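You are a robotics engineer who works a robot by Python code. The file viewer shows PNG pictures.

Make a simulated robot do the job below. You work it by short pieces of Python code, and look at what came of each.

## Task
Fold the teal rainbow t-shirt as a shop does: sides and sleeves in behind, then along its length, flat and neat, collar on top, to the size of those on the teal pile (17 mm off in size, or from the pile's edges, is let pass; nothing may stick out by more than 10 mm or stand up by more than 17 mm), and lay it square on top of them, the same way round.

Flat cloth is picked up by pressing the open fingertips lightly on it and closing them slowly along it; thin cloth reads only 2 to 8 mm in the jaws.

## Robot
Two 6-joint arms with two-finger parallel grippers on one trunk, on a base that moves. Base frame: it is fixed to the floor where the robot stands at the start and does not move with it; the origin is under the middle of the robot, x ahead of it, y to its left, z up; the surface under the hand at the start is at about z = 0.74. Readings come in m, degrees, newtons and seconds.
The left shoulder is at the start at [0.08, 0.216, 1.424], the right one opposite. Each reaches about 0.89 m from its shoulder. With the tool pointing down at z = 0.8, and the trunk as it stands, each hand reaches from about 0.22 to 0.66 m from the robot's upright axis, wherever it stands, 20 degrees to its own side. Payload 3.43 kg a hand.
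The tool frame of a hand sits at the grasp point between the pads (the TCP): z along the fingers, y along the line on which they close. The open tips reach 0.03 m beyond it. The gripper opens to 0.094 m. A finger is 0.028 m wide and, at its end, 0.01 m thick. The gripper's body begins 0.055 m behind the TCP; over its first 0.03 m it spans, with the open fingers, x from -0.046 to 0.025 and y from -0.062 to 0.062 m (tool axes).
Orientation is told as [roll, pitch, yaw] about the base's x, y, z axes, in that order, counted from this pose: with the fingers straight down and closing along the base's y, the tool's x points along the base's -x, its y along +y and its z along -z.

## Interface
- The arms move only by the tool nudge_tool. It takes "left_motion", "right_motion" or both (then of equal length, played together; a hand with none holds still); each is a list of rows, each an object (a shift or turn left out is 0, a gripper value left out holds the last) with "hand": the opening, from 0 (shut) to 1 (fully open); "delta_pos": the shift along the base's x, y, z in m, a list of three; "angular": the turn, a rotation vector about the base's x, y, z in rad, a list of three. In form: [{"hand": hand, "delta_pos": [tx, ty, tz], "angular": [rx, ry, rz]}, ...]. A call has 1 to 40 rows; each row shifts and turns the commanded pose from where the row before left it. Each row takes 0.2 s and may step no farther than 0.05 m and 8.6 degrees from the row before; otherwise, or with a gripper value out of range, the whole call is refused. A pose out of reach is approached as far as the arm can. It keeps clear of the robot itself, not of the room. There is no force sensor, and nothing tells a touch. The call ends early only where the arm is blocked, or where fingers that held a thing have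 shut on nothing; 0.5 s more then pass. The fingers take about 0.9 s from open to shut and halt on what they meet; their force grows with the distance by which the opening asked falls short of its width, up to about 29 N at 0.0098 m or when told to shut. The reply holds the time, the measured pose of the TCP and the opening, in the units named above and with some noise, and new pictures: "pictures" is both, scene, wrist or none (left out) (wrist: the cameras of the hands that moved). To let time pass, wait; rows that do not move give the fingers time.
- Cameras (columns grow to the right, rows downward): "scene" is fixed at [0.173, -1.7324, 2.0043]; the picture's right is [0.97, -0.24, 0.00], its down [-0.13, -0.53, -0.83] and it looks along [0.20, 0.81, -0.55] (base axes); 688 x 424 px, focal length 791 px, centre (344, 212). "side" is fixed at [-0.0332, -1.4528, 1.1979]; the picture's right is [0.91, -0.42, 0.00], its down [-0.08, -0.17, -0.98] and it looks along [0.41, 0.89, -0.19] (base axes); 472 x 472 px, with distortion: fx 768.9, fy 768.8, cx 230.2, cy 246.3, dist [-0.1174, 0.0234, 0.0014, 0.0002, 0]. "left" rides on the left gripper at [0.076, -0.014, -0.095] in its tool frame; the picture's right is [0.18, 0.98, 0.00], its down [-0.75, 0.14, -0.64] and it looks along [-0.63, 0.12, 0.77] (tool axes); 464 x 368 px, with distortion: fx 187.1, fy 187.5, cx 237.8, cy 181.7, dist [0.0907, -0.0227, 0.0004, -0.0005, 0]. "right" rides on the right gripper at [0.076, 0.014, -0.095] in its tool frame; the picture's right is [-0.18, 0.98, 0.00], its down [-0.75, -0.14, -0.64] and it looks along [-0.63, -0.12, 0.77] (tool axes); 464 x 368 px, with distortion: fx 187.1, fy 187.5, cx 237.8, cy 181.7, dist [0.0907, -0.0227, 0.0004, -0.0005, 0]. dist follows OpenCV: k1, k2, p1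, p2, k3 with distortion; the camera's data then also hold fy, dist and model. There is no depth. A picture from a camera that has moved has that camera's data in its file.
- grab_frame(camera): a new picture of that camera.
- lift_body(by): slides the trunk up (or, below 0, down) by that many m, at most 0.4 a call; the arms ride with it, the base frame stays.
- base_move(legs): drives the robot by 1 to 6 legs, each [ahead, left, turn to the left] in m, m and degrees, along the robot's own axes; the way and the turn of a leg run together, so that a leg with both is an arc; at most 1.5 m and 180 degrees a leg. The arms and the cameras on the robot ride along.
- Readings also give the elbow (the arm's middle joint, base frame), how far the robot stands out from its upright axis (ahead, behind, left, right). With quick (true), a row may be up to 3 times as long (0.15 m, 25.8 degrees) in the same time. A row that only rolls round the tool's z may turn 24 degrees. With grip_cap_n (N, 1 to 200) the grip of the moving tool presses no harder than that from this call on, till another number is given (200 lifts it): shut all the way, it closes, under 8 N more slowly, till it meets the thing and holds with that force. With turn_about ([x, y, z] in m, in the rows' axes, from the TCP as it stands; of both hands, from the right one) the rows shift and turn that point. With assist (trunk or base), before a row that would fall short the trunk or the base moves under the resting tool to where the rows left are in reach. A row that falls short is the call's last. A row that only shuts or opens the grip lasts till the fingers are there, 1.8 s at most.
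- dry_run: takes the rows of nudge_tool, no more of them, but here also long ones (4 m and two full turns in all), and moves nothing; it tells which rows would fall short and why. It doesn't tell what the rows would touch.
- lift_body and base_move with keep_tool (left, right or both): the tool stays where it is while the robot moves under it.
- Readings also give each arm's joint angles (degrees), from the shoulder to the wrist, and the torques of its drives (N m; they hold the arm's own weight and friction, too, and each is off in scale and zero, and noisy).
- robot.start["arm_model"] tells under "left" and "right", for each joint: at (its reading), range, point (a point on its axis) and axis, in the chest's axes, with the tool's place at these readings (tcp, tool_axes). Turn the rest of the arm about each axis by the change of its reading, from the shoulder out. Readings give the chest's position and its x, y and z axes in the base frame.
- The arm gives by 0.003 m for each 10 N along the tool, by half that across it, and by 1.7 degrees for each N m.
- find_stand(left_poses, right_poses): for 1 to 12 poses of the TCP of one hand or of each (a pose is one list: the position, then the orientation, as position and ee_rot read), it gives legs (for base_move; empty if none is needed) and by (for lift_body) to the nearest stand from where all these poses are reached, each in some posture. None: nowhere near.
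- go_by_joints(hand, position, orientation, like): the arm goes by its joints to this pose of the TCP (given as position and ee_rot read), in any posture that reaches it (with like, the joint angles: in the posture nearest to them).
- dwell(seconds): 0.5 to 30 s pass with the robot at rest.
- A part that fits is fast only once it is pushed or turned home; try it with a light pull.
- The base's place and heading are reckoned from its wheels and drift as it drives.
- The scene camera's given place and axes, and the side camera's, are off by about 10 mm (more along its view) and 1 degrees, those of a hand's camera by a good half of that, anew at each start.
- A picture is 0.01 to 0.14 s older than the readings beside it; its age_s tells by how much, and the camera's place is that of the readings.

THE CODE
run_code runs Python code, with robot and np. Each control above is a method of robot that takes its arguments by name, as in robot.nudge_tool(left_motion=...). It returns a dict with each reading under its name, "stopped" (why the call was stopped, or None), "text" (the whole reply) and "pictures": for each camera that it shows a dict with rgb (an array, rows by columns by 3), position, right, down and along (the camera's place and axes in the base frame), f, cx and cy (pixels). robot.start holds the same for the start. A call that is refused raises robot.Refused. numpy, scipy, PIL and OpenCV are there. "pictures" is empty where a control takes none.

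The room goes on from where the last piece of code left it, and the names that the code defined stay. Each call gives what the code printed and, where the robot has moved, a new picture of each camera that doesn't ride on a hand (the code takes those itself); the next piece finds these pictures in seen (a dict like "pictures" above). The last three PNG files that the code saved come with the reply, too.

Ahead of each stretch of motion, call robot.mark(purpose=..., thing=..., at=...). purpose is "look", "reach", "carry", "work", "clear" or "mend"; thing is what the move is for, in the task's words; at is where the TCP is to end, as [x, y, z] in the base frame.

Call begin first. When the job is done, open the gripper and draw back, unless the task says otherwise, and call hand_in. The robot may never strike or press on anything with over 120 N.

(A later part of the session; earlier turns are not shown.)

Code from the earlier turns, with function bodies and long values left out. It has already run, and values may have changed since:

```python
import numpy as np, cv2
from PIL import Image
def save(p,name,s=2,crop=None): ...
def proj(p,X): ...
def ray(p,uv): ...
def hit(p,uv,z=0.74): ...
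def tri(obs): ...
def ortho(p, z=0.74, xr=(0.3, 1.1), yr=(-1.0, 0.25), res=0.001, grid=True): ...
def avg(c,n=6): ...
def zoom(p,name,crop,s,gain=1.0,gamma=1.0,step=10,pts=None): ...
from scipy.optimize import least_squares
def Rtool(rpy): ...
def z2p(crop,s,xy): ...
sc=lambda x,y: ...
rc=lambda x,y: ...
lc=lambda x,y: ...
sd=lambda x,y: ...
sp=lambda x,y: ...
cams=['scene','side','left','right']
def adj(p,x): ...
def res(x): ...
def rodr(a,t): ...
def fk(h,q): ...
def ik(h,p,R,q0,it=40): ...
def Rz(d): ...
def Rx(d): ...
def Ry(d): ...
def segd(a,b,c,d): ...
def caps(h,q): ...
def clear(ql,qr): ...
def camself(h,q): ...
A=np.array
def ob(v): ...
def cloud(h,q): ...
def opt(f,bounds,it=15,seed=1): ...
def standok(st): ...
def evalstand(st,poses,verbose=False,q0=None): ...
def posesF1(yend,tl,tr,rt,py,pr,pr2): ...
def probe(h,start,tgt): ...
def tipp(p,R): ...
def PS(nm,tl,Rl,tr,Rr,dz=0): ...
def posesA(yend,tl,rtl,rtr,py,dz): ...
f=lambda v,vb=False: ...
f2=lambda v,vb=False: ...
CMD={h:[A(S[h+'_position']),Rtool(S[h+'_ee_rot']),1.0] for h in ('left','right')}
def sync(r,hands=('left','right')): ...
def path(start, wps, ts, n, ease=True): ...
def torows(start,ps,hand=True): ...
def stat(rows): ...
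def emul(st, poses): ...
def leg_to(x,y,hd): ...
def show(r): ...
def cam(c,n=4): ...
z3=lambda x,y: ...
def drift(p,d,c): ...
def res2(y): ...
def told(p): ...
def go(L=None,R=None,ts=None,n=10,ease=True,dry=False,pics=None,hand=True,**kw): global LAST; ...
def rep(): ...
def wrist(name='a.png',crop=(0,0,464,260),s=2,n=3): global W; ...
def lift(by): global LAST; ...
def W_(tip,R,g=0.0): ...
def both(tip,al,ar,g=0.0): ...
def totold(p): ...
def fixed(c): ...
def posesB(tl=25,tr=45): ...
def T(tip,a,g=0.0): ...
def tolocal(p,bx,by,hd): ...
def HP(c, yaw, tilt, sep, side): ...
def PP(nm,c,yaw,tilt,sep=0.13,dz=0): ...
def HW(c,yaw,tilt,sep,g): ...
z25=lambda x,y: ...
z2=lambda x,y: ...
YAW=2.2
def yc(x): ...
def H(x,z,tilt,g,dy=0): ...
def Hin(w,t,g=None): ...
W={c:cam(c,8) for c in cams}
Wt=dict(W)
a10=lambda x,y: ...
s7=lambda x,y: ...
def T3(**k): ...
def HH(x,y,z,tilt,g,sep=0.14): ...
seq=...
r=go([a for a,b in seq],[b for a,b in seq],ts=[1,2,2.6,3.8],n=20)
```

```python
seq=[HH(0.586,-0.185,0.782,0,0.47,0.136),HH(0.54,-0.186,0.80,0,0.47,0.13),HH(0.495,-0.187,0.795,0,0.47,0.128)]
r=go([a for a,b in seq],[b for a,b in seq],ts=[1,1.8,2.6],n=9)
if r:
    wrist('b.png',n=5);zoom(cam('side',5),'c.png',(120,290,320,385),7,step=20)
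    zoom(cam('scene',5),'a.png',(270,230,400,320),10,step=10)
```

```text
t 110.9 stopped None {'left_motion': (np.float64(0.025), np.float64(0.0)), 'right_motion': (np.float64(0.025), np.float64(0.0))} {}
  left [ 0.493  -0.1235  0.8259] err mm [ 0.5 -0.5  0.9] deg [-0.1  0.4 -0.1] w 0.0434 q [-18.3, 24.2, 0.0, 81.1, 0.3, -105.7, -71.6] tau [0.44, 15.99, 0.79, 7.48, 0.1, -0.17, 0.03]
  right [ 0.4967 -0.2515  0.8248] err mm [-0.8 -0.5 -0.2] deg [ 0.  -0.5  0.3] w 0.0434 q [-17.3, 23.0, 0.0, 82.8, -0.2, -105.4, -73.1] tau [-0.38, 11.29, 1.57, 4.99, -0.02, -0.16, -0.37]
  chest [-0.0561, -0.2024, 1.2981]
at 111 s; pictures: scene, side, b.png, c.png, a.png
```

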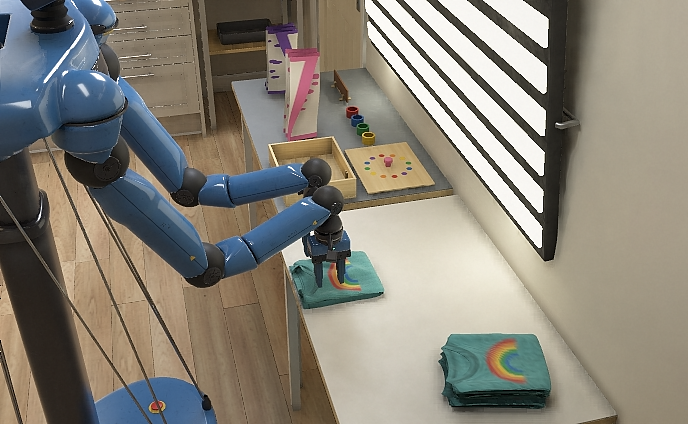

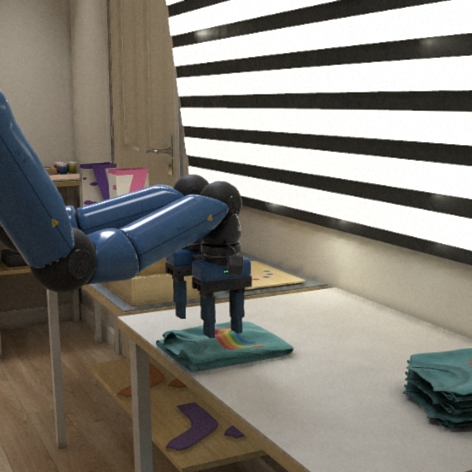

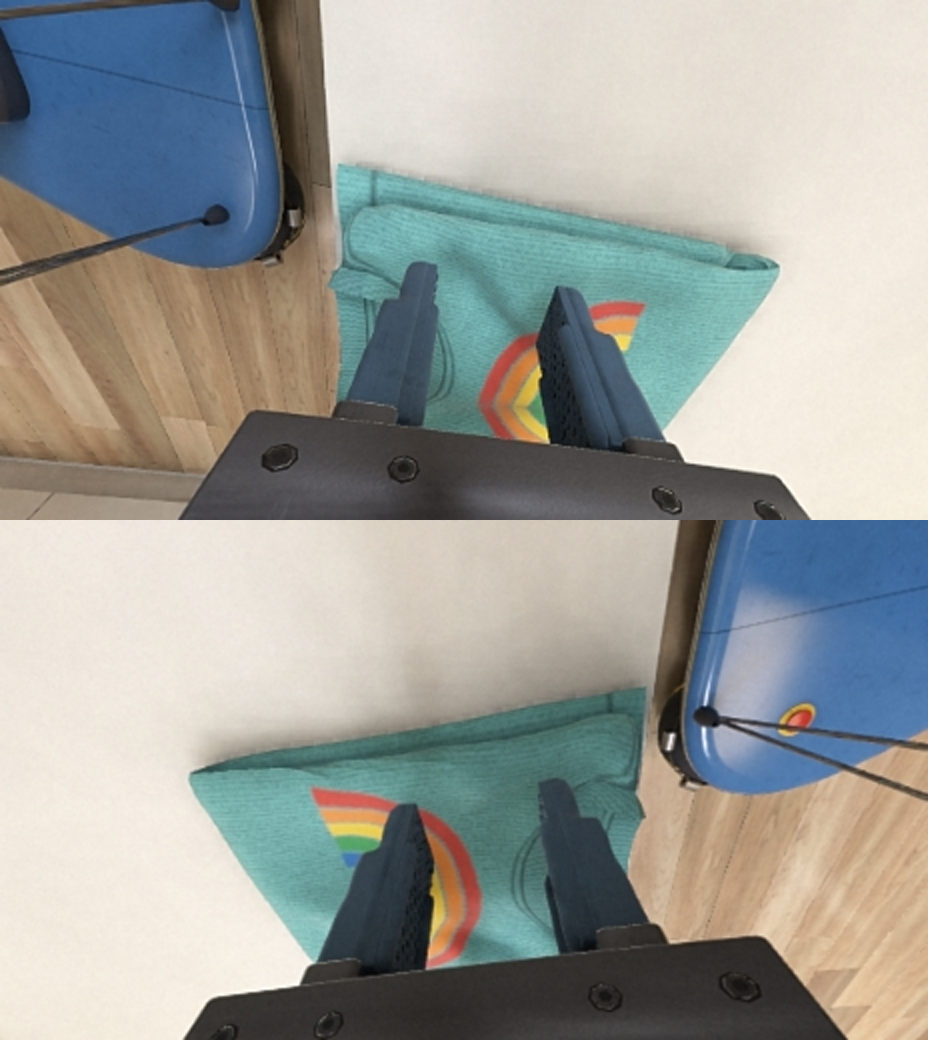

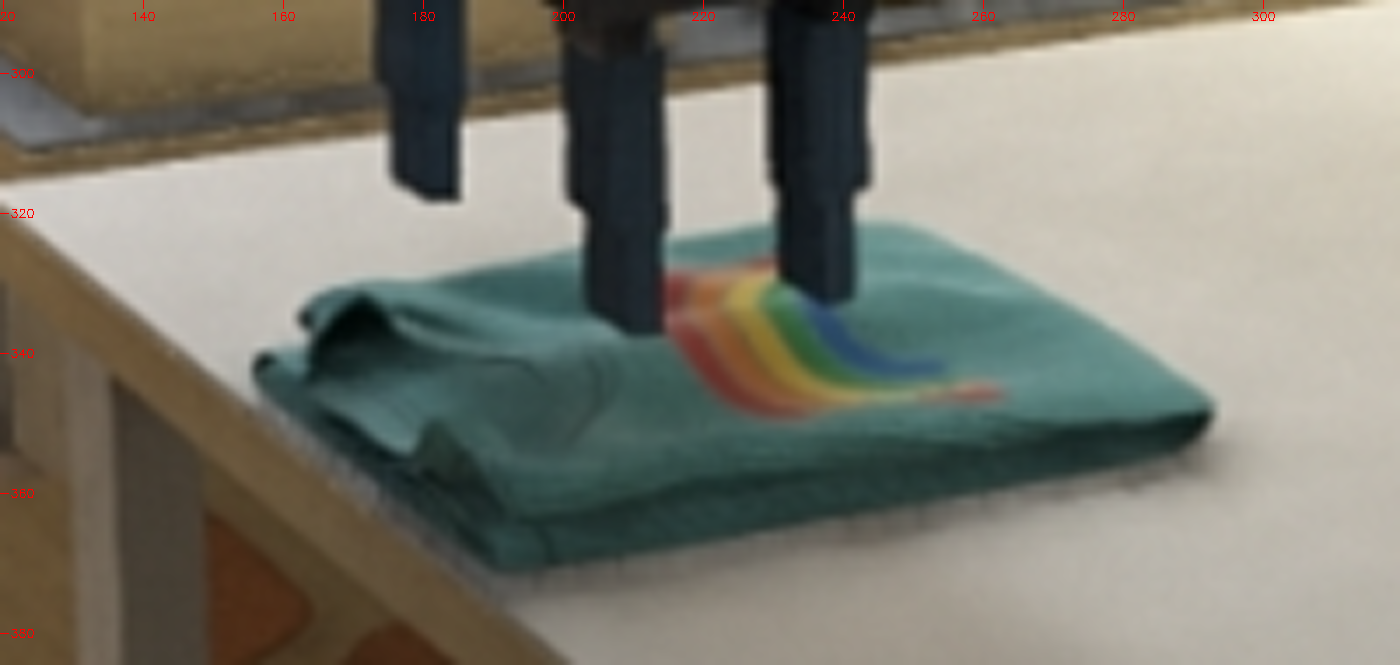

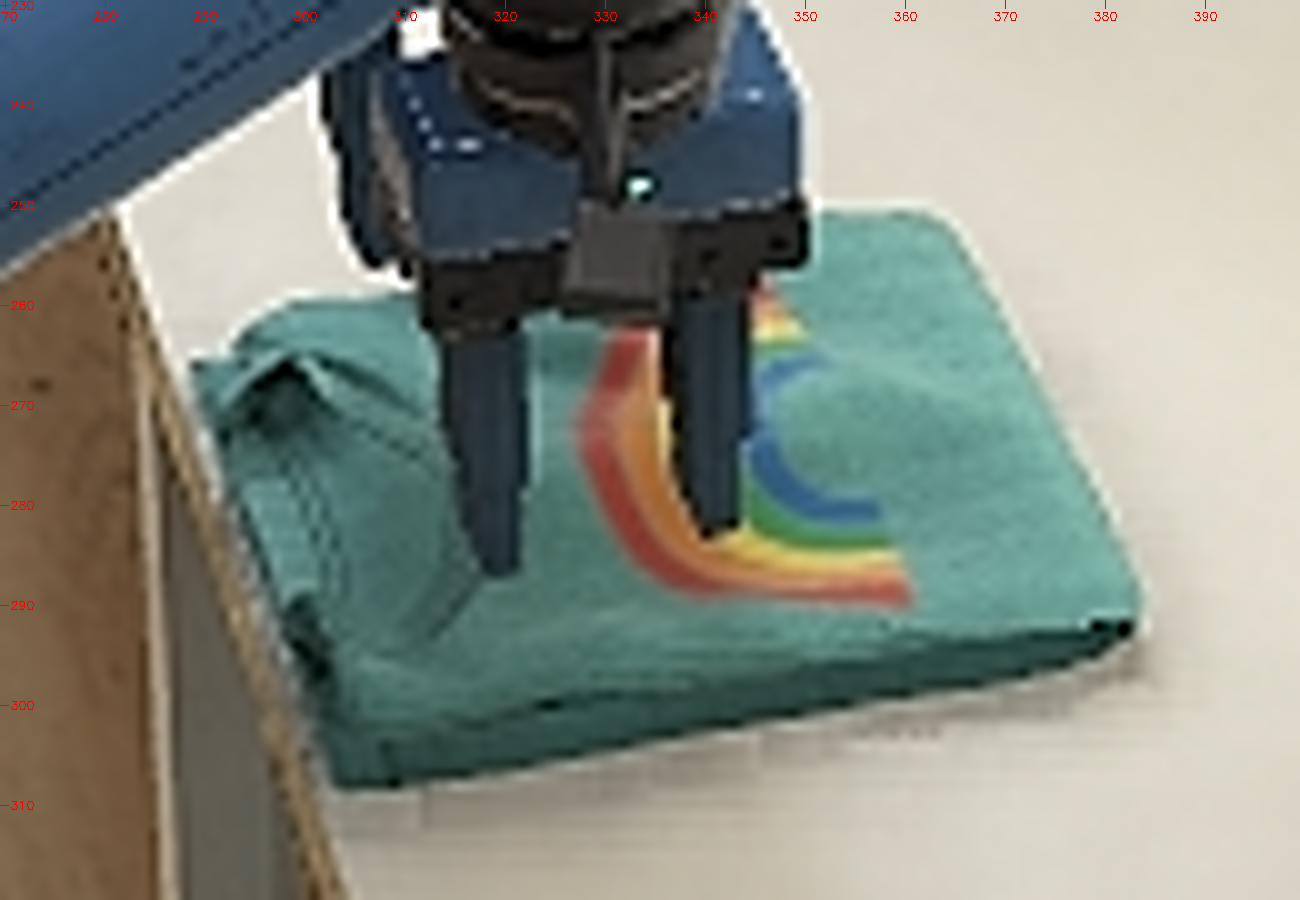

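```python
xr,yr=(0.38,0.68),(-0.31,-0.07)
Image.fromarray(np.hstack([ortho(W['left'],0.765,xr,yr,0.00035),ortho(W['right'],0.765,xr,yr,0.00035)])).save('a.png')
a,b=HH(0.493,-0.187,0.7485,0,0.47,0.132)
r=go([a],[b],n=6)
seq=[HH(0.495,-0.189,0.783,0,0.47,0.132),HH(0.52,-0.22,0.797,0,0.47,0.132),HH(0.535,-0.238,0.795,0,0.47,0.132)]
r=go([a for a,b in seq],[b for a,b in seq],ts=[1,1.8,2.4],n=8)
if r:
    wrist('b.png',n=5);zoom(cam('side',5),'c.png',(120,290,320,385),7,step=20)
```

```text
t 112.5 stopped None {'left_motion': (np.float64(0.01), np.float64(0.0)), 'right_motion': (np.float64(0.01), np.float64(0.0))} {}
  left [ 0.491  -0.1212  0.7823] err mm [ 0.5 -0.2  3.8] deg [-0.2  0.3 -0.1] w 0.0434 q [-18.1, 23.1, 0.0, 74.8, 0.3, -98.2, -71.9] tau [-0.73, 12.75, 0.5, 6.48, 0.0, -0.06, 0.11]
  right [ 0.4942 -0.2532  0.7805] err mm [-1.3 -0.2  2. ] deg [ 0.  -0.6  0.3] w 0.0434 q [-17.2, 21.9, 0.0, 76.5, -0.2, -97.8, -73.2] tau [-0.59, 9.59, 1.3, 4.71, -0.06, -0.13, -0.32]
  chest [-0.0574, -0.2025, 1.2983]
t 114.6 stopped None {'left_motion': (np.float64(0.024), np.float64(0.0)), 'right_motion': (np.float64(0.024), np.float64(0.0))} {}
  left [ 0.5325 -0.1721  0.827 ] err mm [ 0.  -0.1  2. ] deg [-0.1  0.5 -0.1] w 0.0434 q [-22.0, 33.7, 0.0, 65.6, 0.3, -99.7, -67.9] tau [0.12, 17.98, 0.52, 7.7, 0.05, -0.15, -0.03]
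  right [ 0.5365 -0.3048  0.8251] err mm [-1.  -0.8  0.1] deg [ 0.  -0.4  0.3] w 0.0434 q [-10.2, 27.1, 0.0, 76.4, -0.1, -103.0, -80.2] tau [-1.35, 11.63, 1.3, 5.16, -0.15, 0.05, -0.24]
  chest [-0.0562, -0.2023, 1.2981]
at 115 s; pictures: scene, side, a.png, b.png, c.png
```

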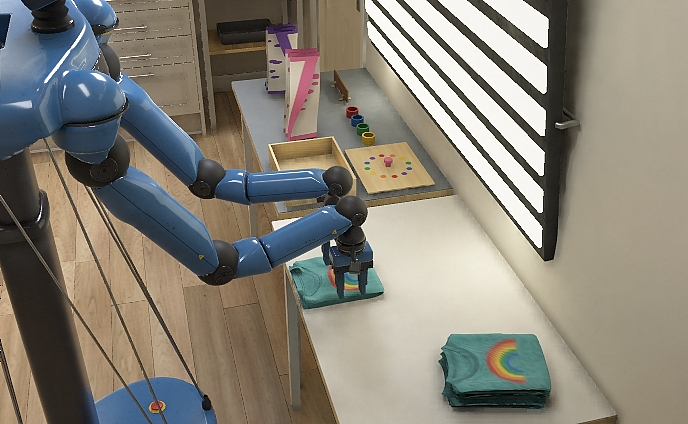

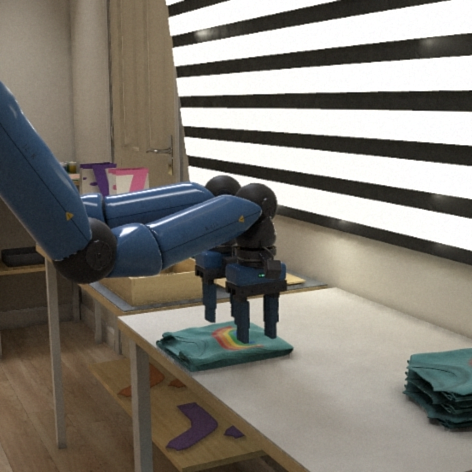

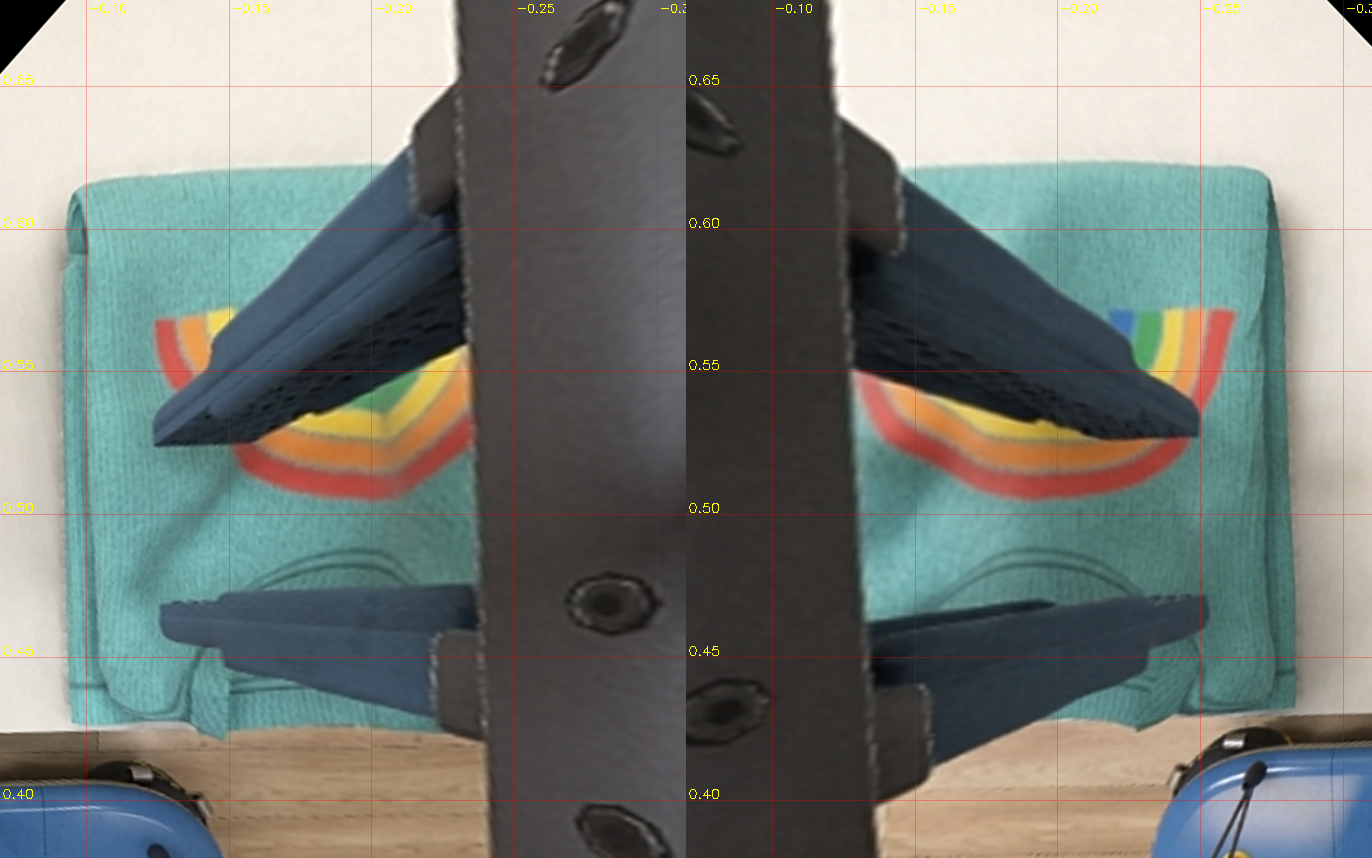

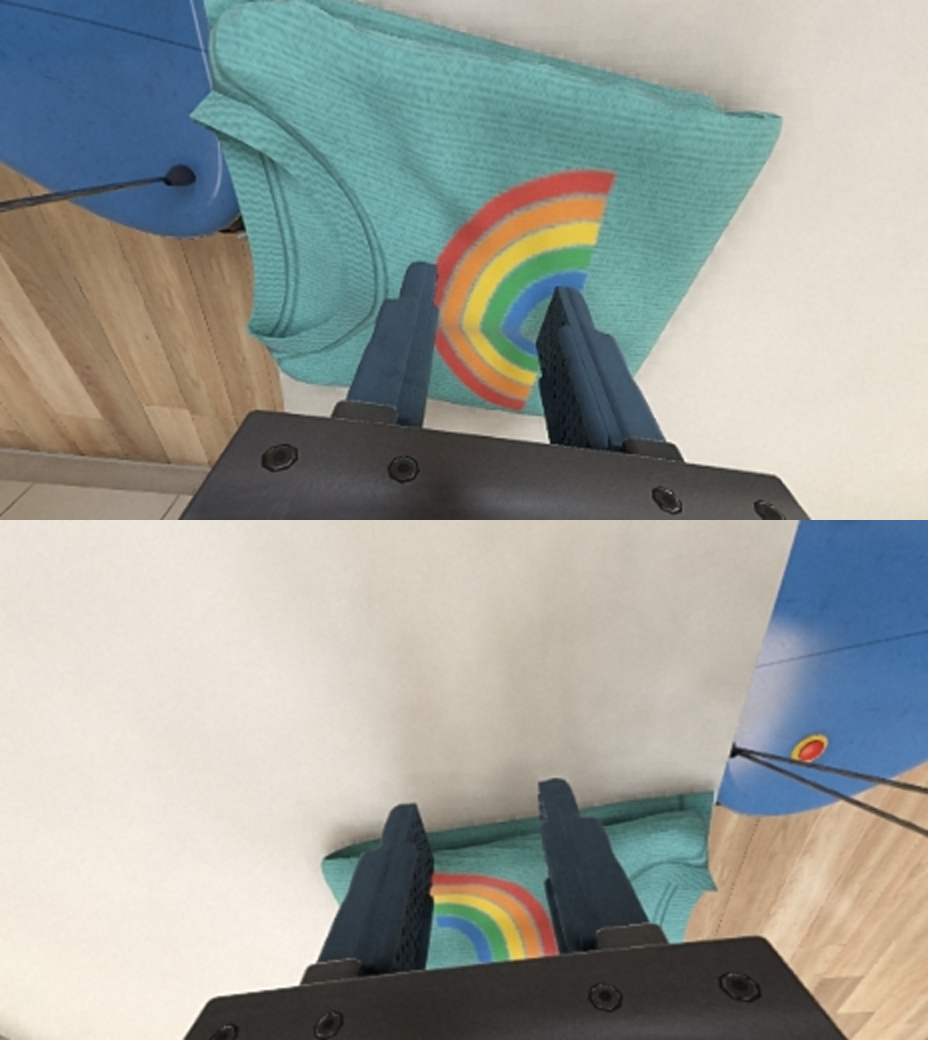

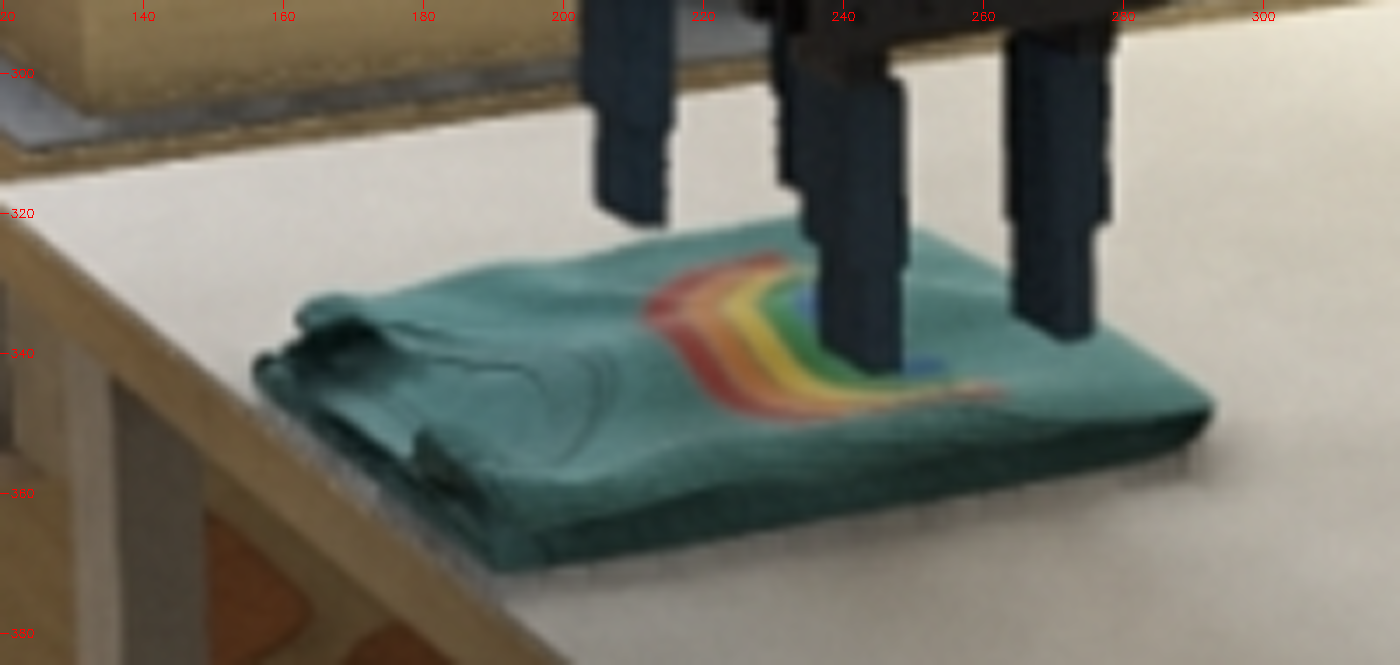

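```python
a,b=HH(0.538,-0.248,0.7505,0,0.47,0.132)
a0,_=HH(0.538,-0.247,0.782,0,0.47,0.132)
r=go([a0,a],None,ts=[1,2.6],n=7)
wrist('a.png')
a1,_=HH(0.536,-0.246,0.785,0,0.47,0.132)
a2,b2=HH(0.51,-0.215,0.805,6,0.47,0.132);a3,b3=HH(0.485,-0.188,0.797,12,0.47,0.128)
r=go([a1,a2,a3],[tuple(CMD['right']),b2,b3],ts=[1,2,2.8],n=9)
if r:
    wrist('b.png',n=5);zoom(cam('side',5),'c.png',(120,290,320,385),7,step=20)
```

```text
t 116.4 stopped None {'left_motion': (np.float64(0.009), np.float64(0.0))} {}
  left [ 0.536  -0.1822  0.7841] err mm [ 0.5 -0.2  3.6] deg [-0.2  0.4 -0.1] w 0.0434 q [-22.8, 35.5, 0.0, 54.7, 0.3, -90.6, -67.1] tau [0.3, 17.04, 0.85, 7.14, 0.02, -0.03, 0.08]
  right [ 0.536  -0.3046  0.8252] err mm [-1.5 -0.6  0.2] deg [ 0.  -0.5  0.3] w 0.0434 q [-10.3, 27.0, 0.0, 76.4, -0.1, -103.0, -80.2] tau [-0.78, 12.2, 1.57, 5.08, -0.05, 0.05, -0.31]
  chest [-0.0568, -0.2024, 1.2982]
t 118.8 stopped None {'left_motion': (np.float64(0.021), np.float64(3.0)), 'right_motion': (np.float64(0.018), np.float64(3.0))} {}
  left [ 0.4758 -0.1245  0.8283] err mm [-0.5 -0.2  2. ] deg [-0.2  0.6 -0.1] w 0.0434 q [-20.7, 15.3, 0.0, 94.2, -3.9, -98.7, -70.2] tau [-0.33, 14.0, 0.74, 7.62, -0.06, 0.1, 0.09]
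  right [ 0.4804 -0.2523  0.8268] err mm [-0.8 -0.1  0.5] deg [-0.3 -0.3  0.2] w 0.0434 q [-19.7, 14.2, 0.0, 95.3, -4.4, -98.0, -71.7] tau [-0.58, 9.55, 0.82, 5.23, -0.07, 0.16, -0.34]
  chest [-0.0566, -0.2023, 1.2981]
at 119 s; pictures: scene, side, a.png, b.png, c.png
```

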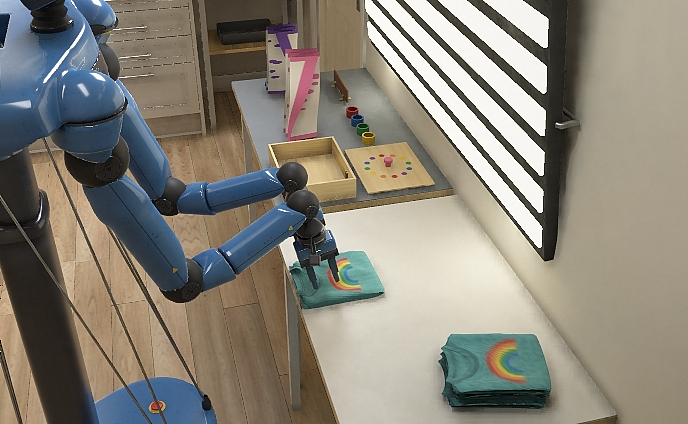

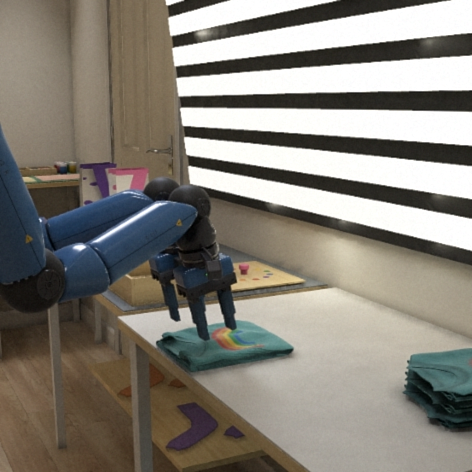

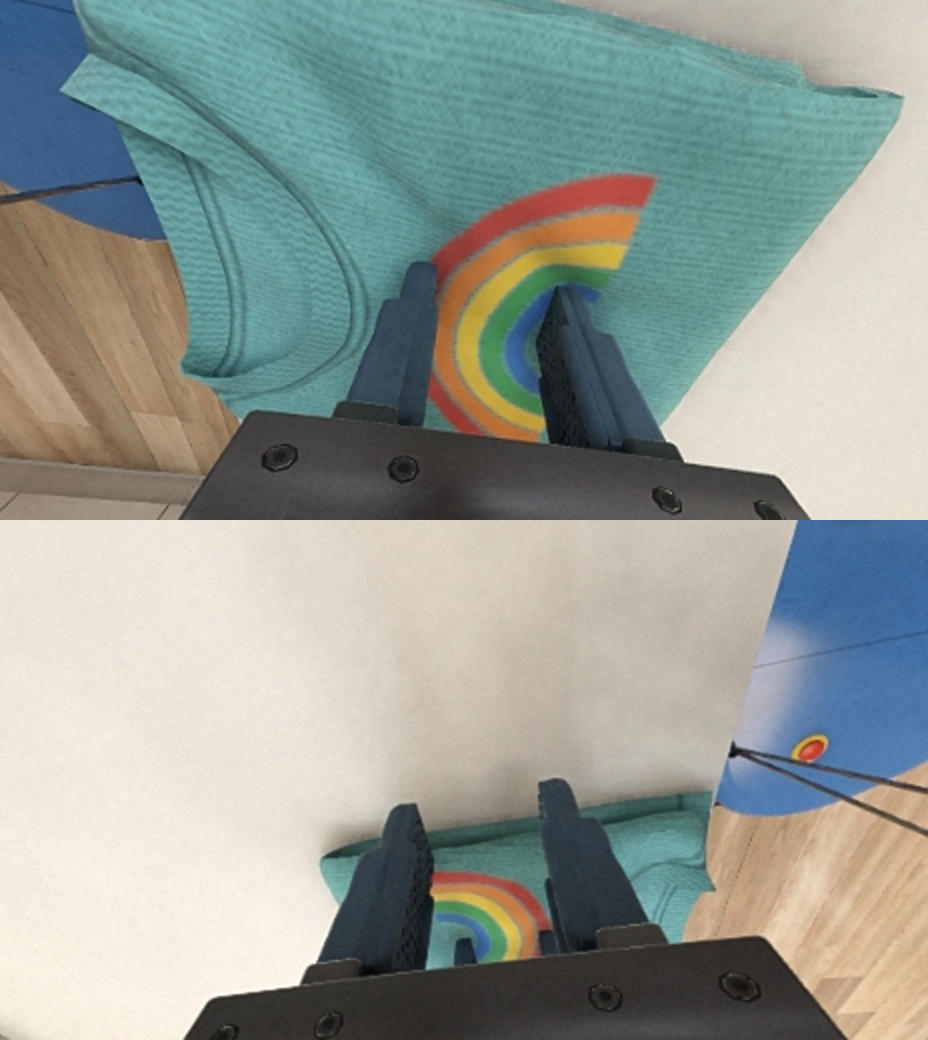

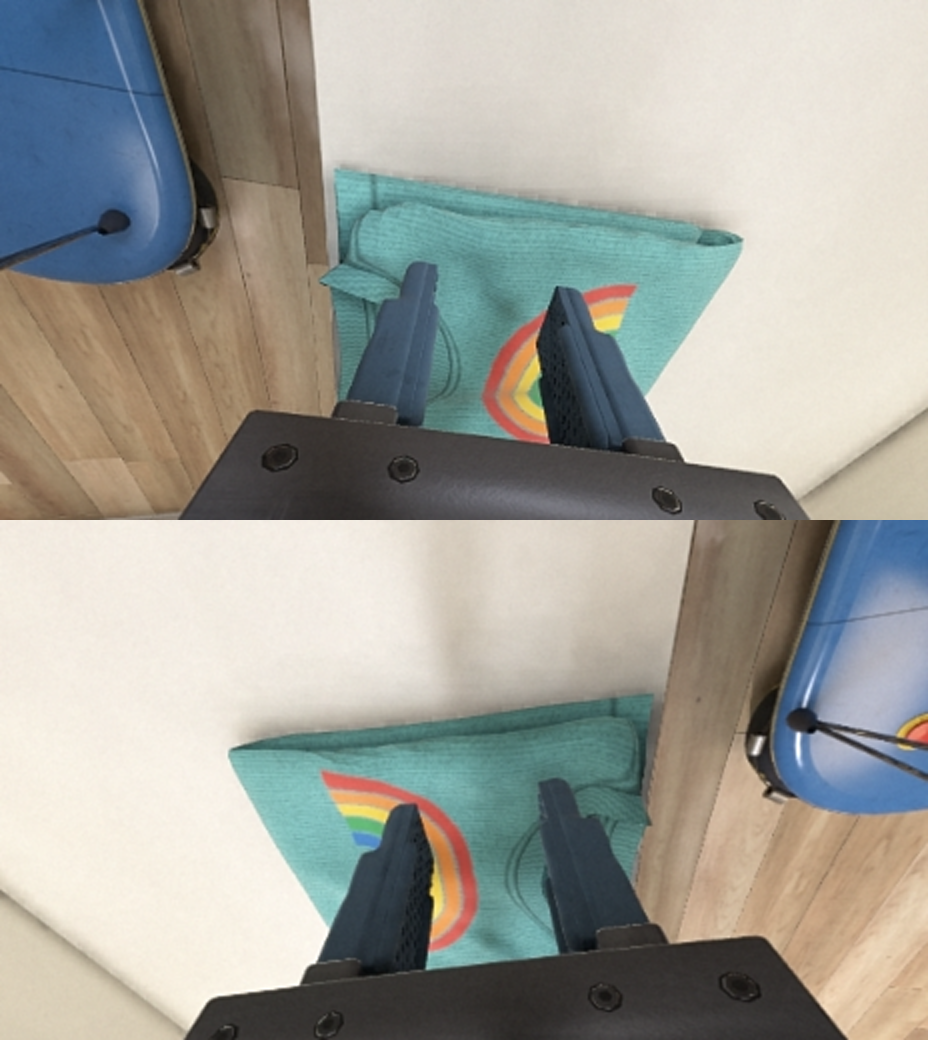

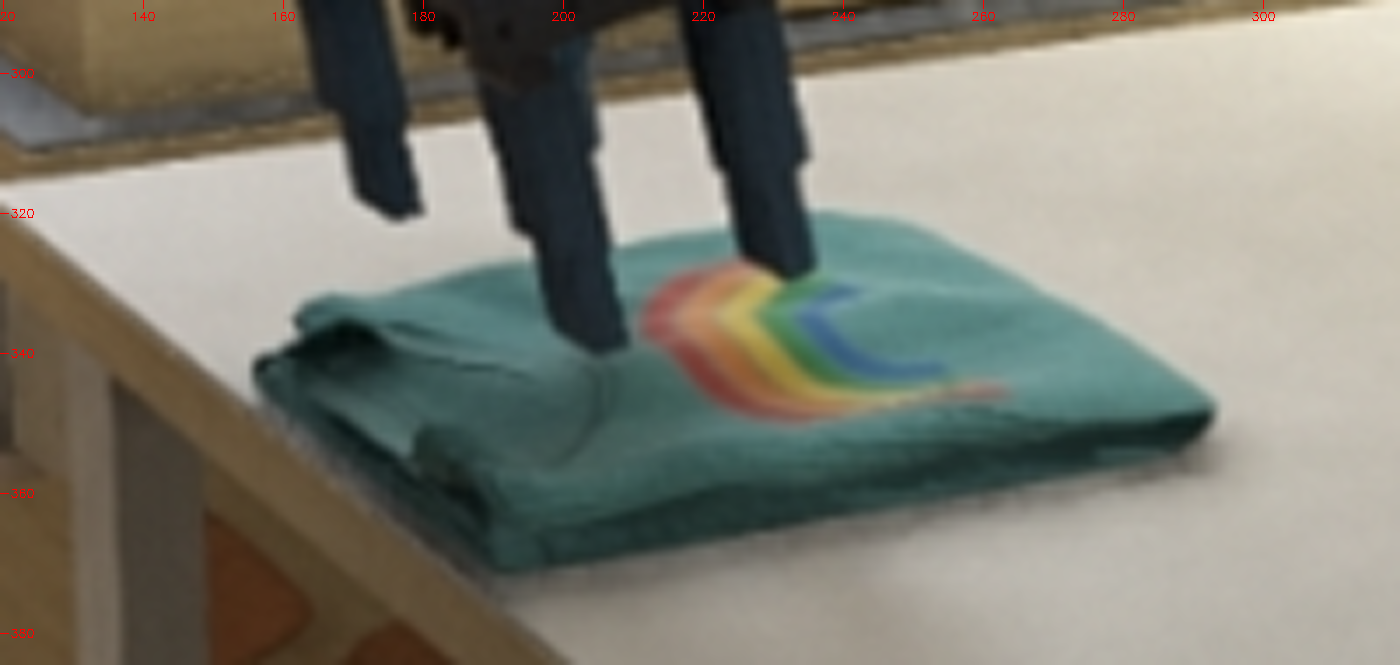

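```python
W={c:cam(c,8) for c in cams}
zoom(W['left'],'a.png',(150,70,385,230),6,step=10,gamma=0.9)
zoom(W['right'],'b.png',(105,70,340,230),6,step=10,gamma=0.9)
zoom(W['scene'],'c.png',(270,230,400,320),10,step=10)
```

```text
at 119 s; pictures: a.png, b.png, c.png
```

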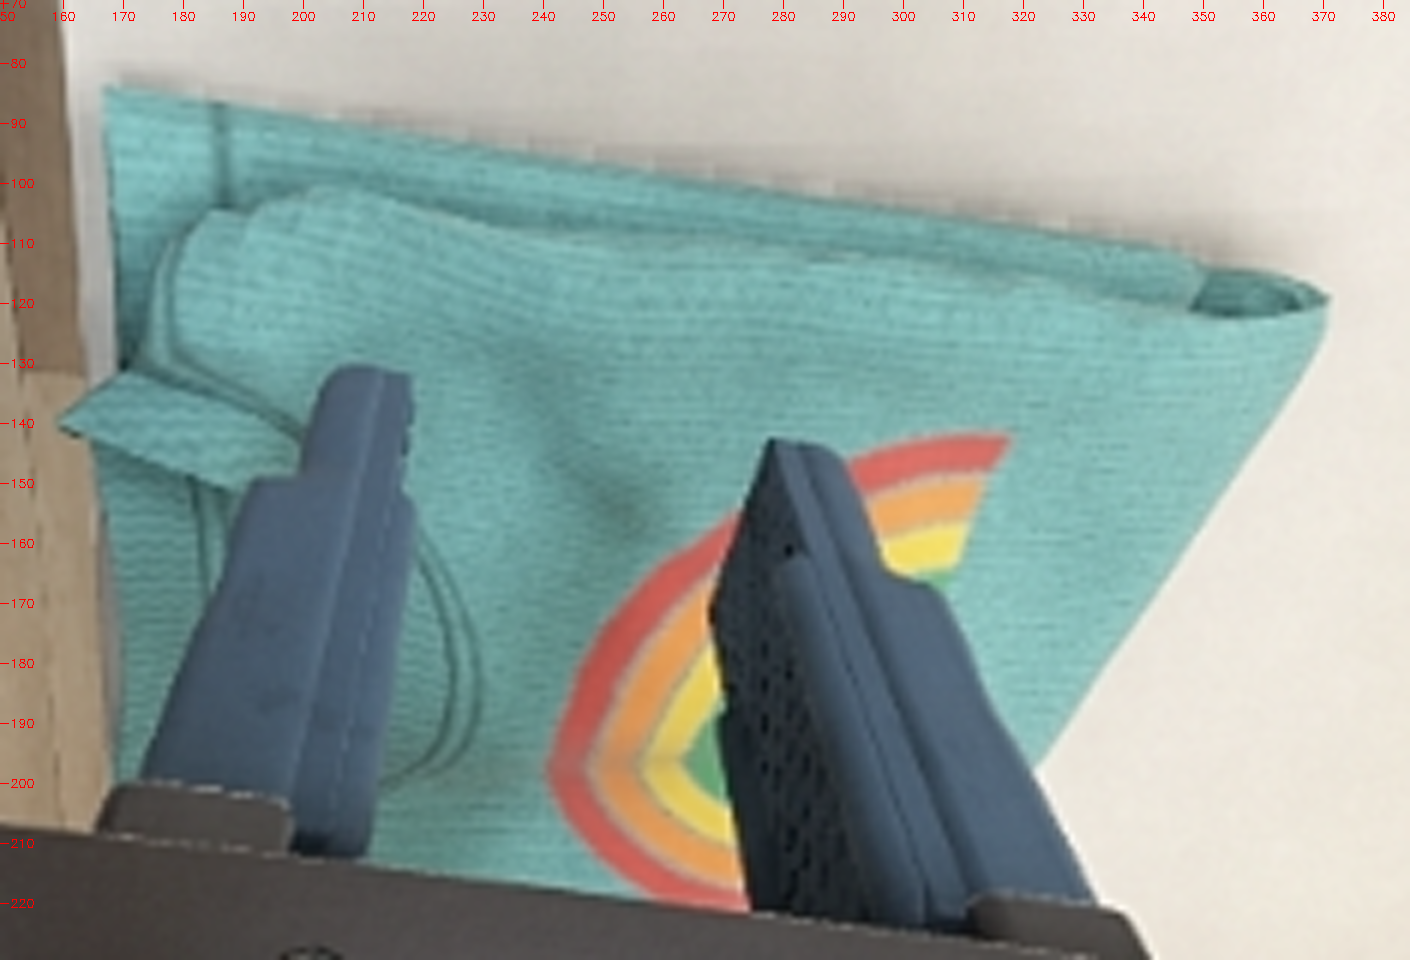

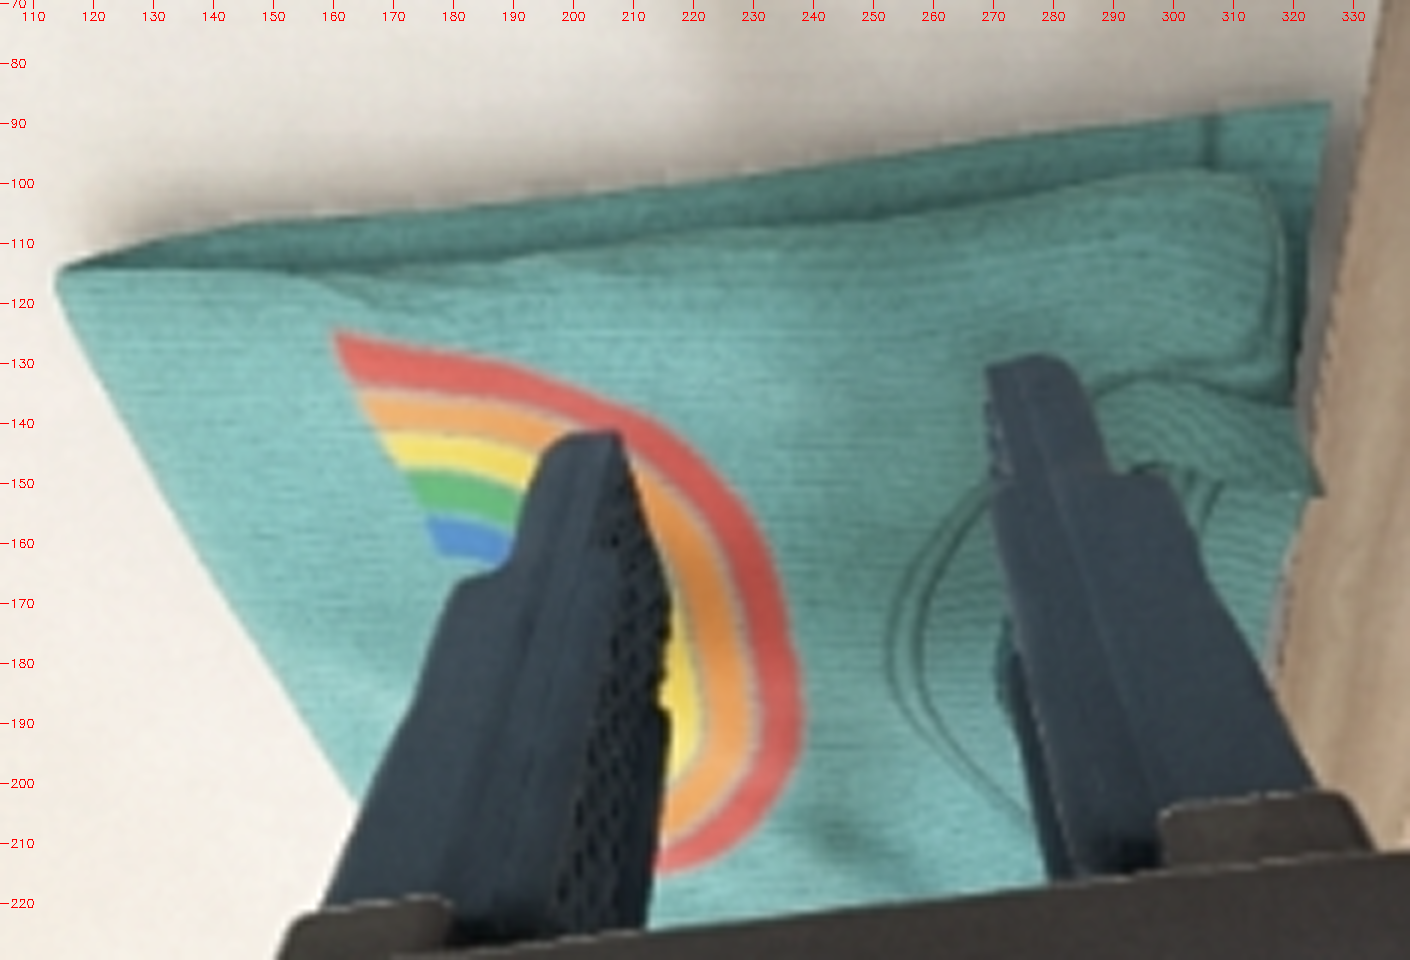

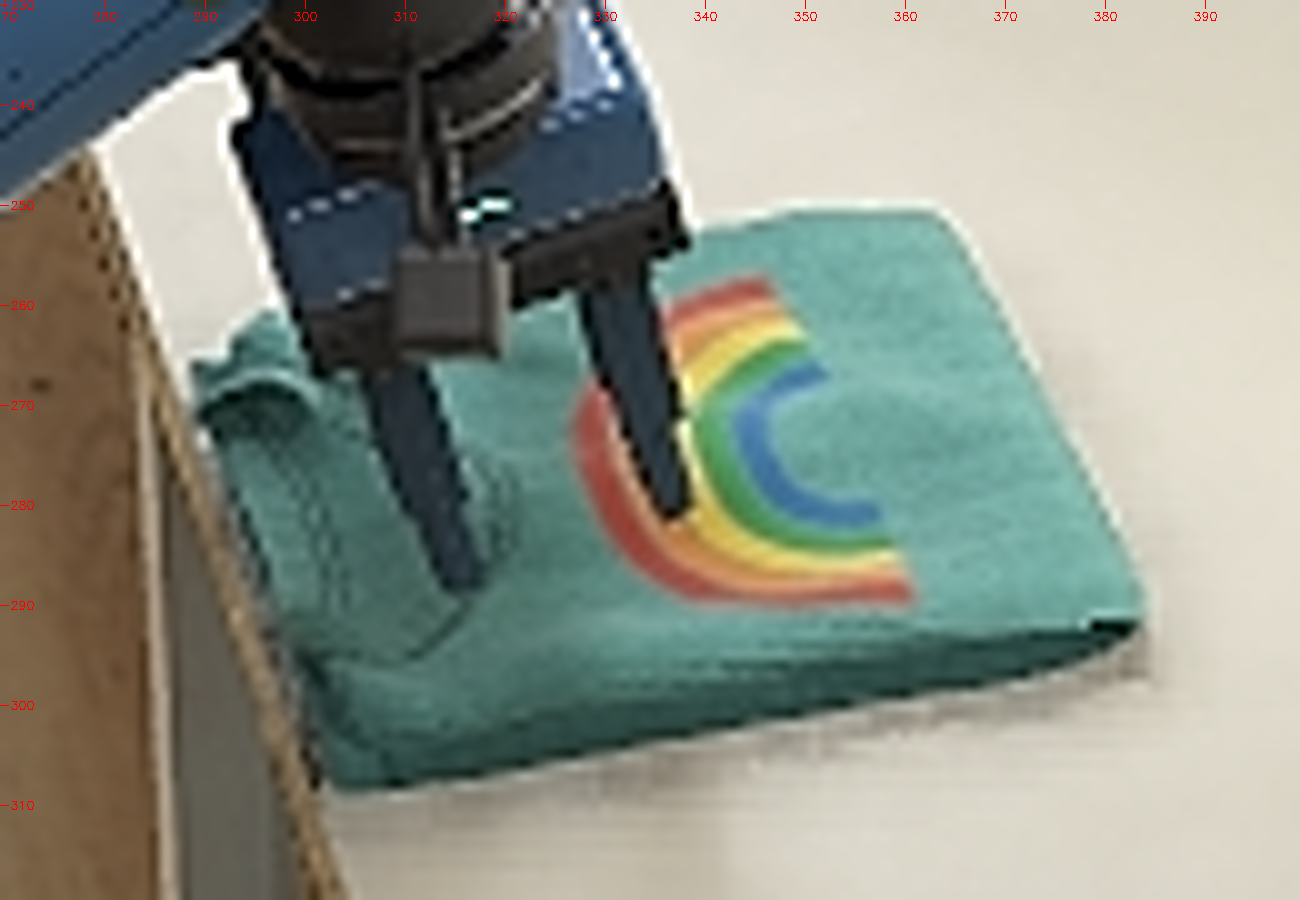

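```python
l6=lambda x,y:z2p((150,70),6,(x,y));r6=lambda x,y:z2p((105,70),6,(x,y))
OB={'rbL':dict(left=l6(1012,436),scene=a10(768,278)),
'rbR':dict(right=r6(331,328),scene=a10(917,600),side=s7(1008,396)),
'blueR':dict(right=r6(440,555),scene=a10(873,502),side=s7(938,364)),
'colL':dict(left=l6(58,428),scene=a10(198,408)),
'colR':dict(right=r6(1323,496),side=s7(413,445)),
'hemL':dict(left=l6(104,87),scene=a10(190,365),side=s7(253,368)),
'hemR':dict(right=r6(1329,102),scene=a10(335,787),side=s7(497,565)),
'farL':dict(left=l6(1330,300),scene=a10(940,212)),
'farR':dict(right=r6(57,277),scene=a10(1143,612),side=s7(1216,408))}
def fitdrift(OB,Wc,c=A([0.5,-0.2,0])):
    nm=list(OB)
    def cams_(d):
        o=dict(Wc)
        for k in('scene','side'): o[k]=drift(Wc[k],d,c)
        return o
    X0=A([tri([(Wc[k],A(v)) for k,v in OB[n].items()])[0] for n in nm])
    def f(x):
        o=cams_(x[:3]);X=x[3:].reshape(-1,3)
        return np.r_[np.concatenate([(proj(o[k],Xi)-v)/(0.4 if k in('scene','side') else 1.0) for n,Xi in zip(nm,X) for k,v in OB[n].items()]),x[2]/0.01]
    s=least_squares(f,np.r_[0,0,0,X0.ravel()],loss='soft_l1')
    print('shift true->told',np.round(s.x[:2],4),round(np.degrees(s.x[2]),2),'cost',round(s.cost,1))
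    for n,X in zip(nm,s.x[3:].reshape(-1,3)): print(' ',n,np.round(X,4))
    return cams_(s.x[:3]),s.x[:3]
Wt,dd=fitdrift(OB,W)
print('rbtop',T3(left=l6(545,770),right=r6(803,690)),'collarlow',T3(left=l6(482,670),right=r6(887,660)))
print('table edge',hit(W['left'],l6(70,200),0.74),hit(W['right'],r6(1360,200),0.74))
```

```text
shift true->told [ 0.0008 -0.0059] 0.22 cost 4.0
  rbL [ 0.57   -0.1255  0.7633]
  rbR [ 0.5747 -0.2609  0.7606]
  blueR [ 0.5769 -0.2131  0.7551]
  colL [ 0.4153 -0.1424  0.7615]
  colR [ 0.4208 -0.229   0.7607]
  hemL [ 0.4215 -0.101   0.7438]
  hemR [ 0.4249 -0.2769  0.7432]
  farL [ 0.6234 -0.0987  0.7555]
  farR [ 0.6324 -0.2669  0.7504]
rbtop (array([ 0.5004, -0.1983,  0.7748]), [[0.5, 0.1], [0.6, -0.1]]) collarlow (array([ 0.4892, -0.1897,  0.7561]), [[0.4, 0.1], [0.4, -0.1]])
table edge [ 0.41625248 -0.11775932  0.74      ] [ 0.41891944 -0.2632198   0.74      ]
at 119 s; pictures: none, as the robot has not moved
```

```python
from scipy.ndimage import gaussian_filter as gf
import matplotlib; matplotlib.use('Agg'); import matplotlib.pyplot as plt
def hmap(views,xr,yr,zs,res=0.0007,win=7,hp=3):
    def feat(p,z):
        im=ortho(p,z,xr,yr,res,False).astype(float);g=im.mean(2)
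        ok=(im[...,1]>im[...,0]+20)&(im[...,1]>70)|((im.max(2)-im.min(2))>70)
        g=g-gf(g,hp);return g*ok,ok
    Sc=[]
    for z in zs:
        Fs=[feat(p,z) for p in views];s=0;wsum=1e-6
        for i in range(len(Fs)):
            for j in range(i+1,len(Fs)):
                (a,oa),(b,ob)=Fs[i],Fs[j];m=oa&ob;a=a*m;b=b*m
                w=gf(m.astype(float),win)>0.6
                s=s+w*gf(a*b,win)/np.sqrt(gf(a*a,win)*gf(b*b,win)+1e-3);wsum=wsum+w
        Sc.append(s/wsum)
    Sc=np.array(Sc);return zs[Sc.argmax(0)],Sc.max(0)
xr,yr=(0.40,0.65),(-0.29,-0.085)
Z,Q=hmap([W['left'],W['right']],xr,yr,np.arange(0.748,0.785,0.0007))
plt.figure(figsize=(10,10));plt.imshow(np.where(Q>0.35,(Z-0.74)*1000,np.nan),extent=(yr[1],yr[0],xr[0],xr[1]),cmap='turbo');plt.colorbar();plt.savefig('a.png');plt.close()
```

```text
Traceback (most recent call last):
  File "code59", line 3, in <module>
    import matplotlib; matplotlib.use('Agg'); import matplotlib.pyplot as plt
    ^^^^^^^^^^^^^^^^^
ModuleNotFoundError: No module named 'matplotlib'
at 119 s; pictures: none, as the robot has not moved
```

```python
from scipy.ndimage import gaussian_filter as gf
def hmap(views,xr,yr,zs,res=0.0007,win=7,hp=3):
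    def feat(p,z):
        im=ortho(p,z,xr,yr,res,False).astype(float);g=im.mean(2)
        ok=(im[...,1]>im[...,0]+20)&(im[...,1]>70)|((im.max(2)-im.min(2))>70)
        ok=gf(ok.astype(float),2)>0.95
        g=np.clip(g-gf(g,hp),-8,8);return g*ok,ok
    Sc=[]
    for z in zs:
        Fs=[feat(p,z) for p in views];s=0;wsum=1e-6
        for i in range(len(Fs)):
            for j in range(i+1,len(Fs)):
                (a,oa),(b,ob)=Fs[i],Fs[j];m=oa&ob;a=a*m;b=b*m
                w=gf(m.astype(float),win)>0.6
                s=s+w*gf(a*b,win)/np.sqrt(gf(a*a,win)*gf(b*b,win)+1e-3);wsum=wsum+w
        Sc.append(s/wsum)
    Sc=np.array(Sc);return zs[Sc.argmax(0)],Sc.max(0)
def showh(Z,Q,z0,xr,yr,res=0.0007,name='a.png',th=0.35,s=3):
    Hh=(Z-z0)*1000
    im=cv2.applyColorMap(np.clip(Hh/45*255,0,255).astype(np.uint8),cv2.COLORMAP_TURBO)[...,::-1].copy();im[Q<th]=0
    im=cv2.resize(im,None,fx=s,fy=s,interpolation=cv2.INTER_NEAREST)
    for i in range(8,Z.shape[0],14):
        cv2.putText(im,'%.3f'%(xr[1]-i*res),(0,i*s),0,0.4,(255,255,255),1)
        for j in range(20,Z.shape[1],14):
            if Q[i,j]>th: cv2.putText(im,'%d'%round(Hh[i,j]),(j*s-8,i*s+4),0,0.45,(0,0,0),1)
    for j in range(20,Z.shape[1],28): cv2.putText(im,'%.3f'%(yr[1]-j*res),(j*s-22,12),0,0.4,(255,255,255),1)
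    Image.fromarray(im).save(name)
xr,yr=(0.40,0.65),(-0.29,-0.085)
Z,Q=hmap([W['left'],W['right']],xr,yr,np.arange(0.748,0.785,0.0007))
showh(Z,Q,0.74,xr,yr)
```

```text
at 119 s; pictures: a.png
```

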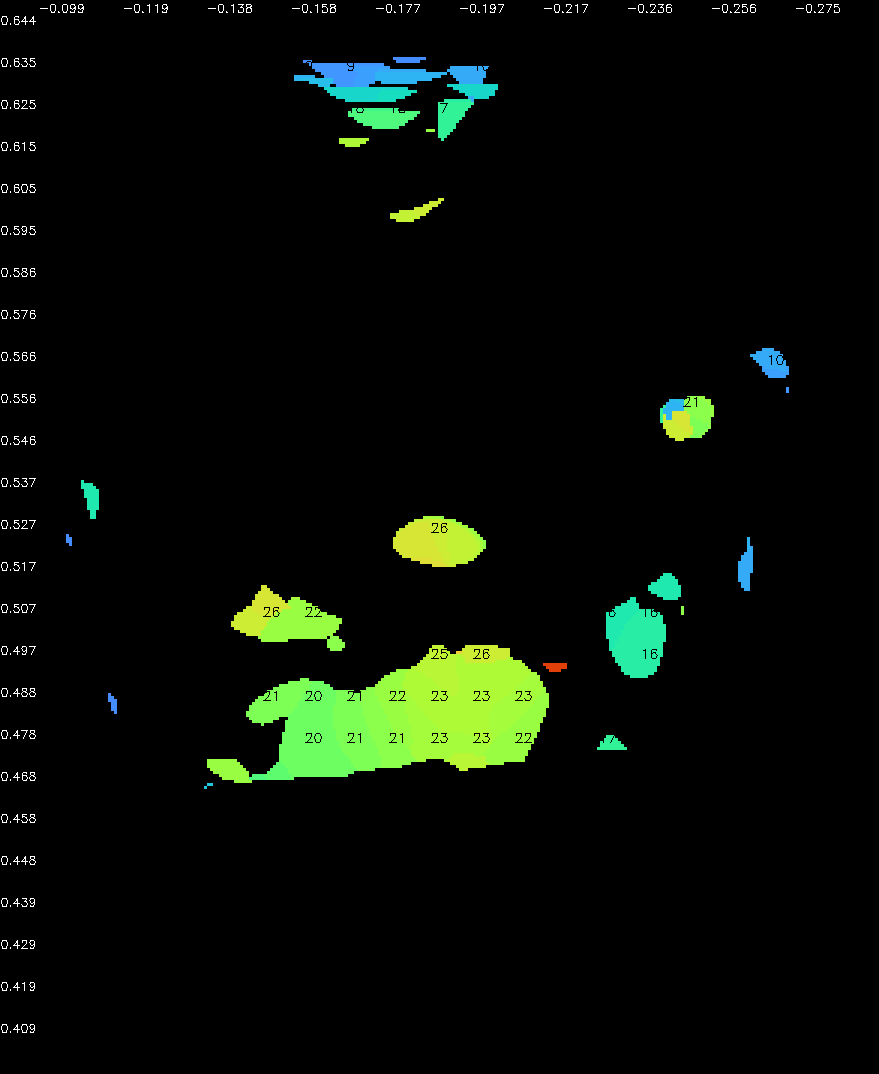

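```python
YC=-0.1895
def HU(xu,zu,t,w,yy=YC,g=None,sep=0.128):
    # pose from the place of the upper pad's tip
    c=np.cos(np.radians(t));s_=np.sin(np.radians(t));d=w/2*c
    return HW([xu-d,yy-d*np.tan(np.radians(1.5)),zu-w/2*s_],1.5,t,sep,w/0.094 if g is None else g)
robot.mark(purpose='reach',thing='teal rainbow t-shirt: shoulders of the folded packet',at=[0.428,-0.126,0.739])
seq=[HU(0.475,0.835,28,0.075),HU(0.465,0.838,38,0.094),HU(0.468,0.795,42,0.094),HU(0.483,0.772,42,0.094),HU(0.483,0.748,42,0.094)]
for a,b in seq:
    R=a[1];tipc=a[0]+0.03*R[:,2];print(np.round(tipc-A([np.cos(np.arccos(-R[2,2])),0,np.sin(np.arccos(-R[2,2]))])*a[2]*0.047,3))
r=go([a for a,b in seq],[b for a,b in seq],ts=[1.2,2,3,3.8,4.8],n=16,dry=True)
```

```text
[ 0.407 -0.126  0.8  ]
[ 0.389 -0.126  0.78 ]
[ 0.396 -0.126  0.732]
[ 0.411 -0.126  0.709]
[ 0.411 -0.126  0.685]
DRY {'left_motion': (np.float64(0.021), np.float64(5.1)), 'right_motion': (np.float64(0.021), np.float64(5.1))} every row is in reach
at 119 s; pictures: scene, side
```

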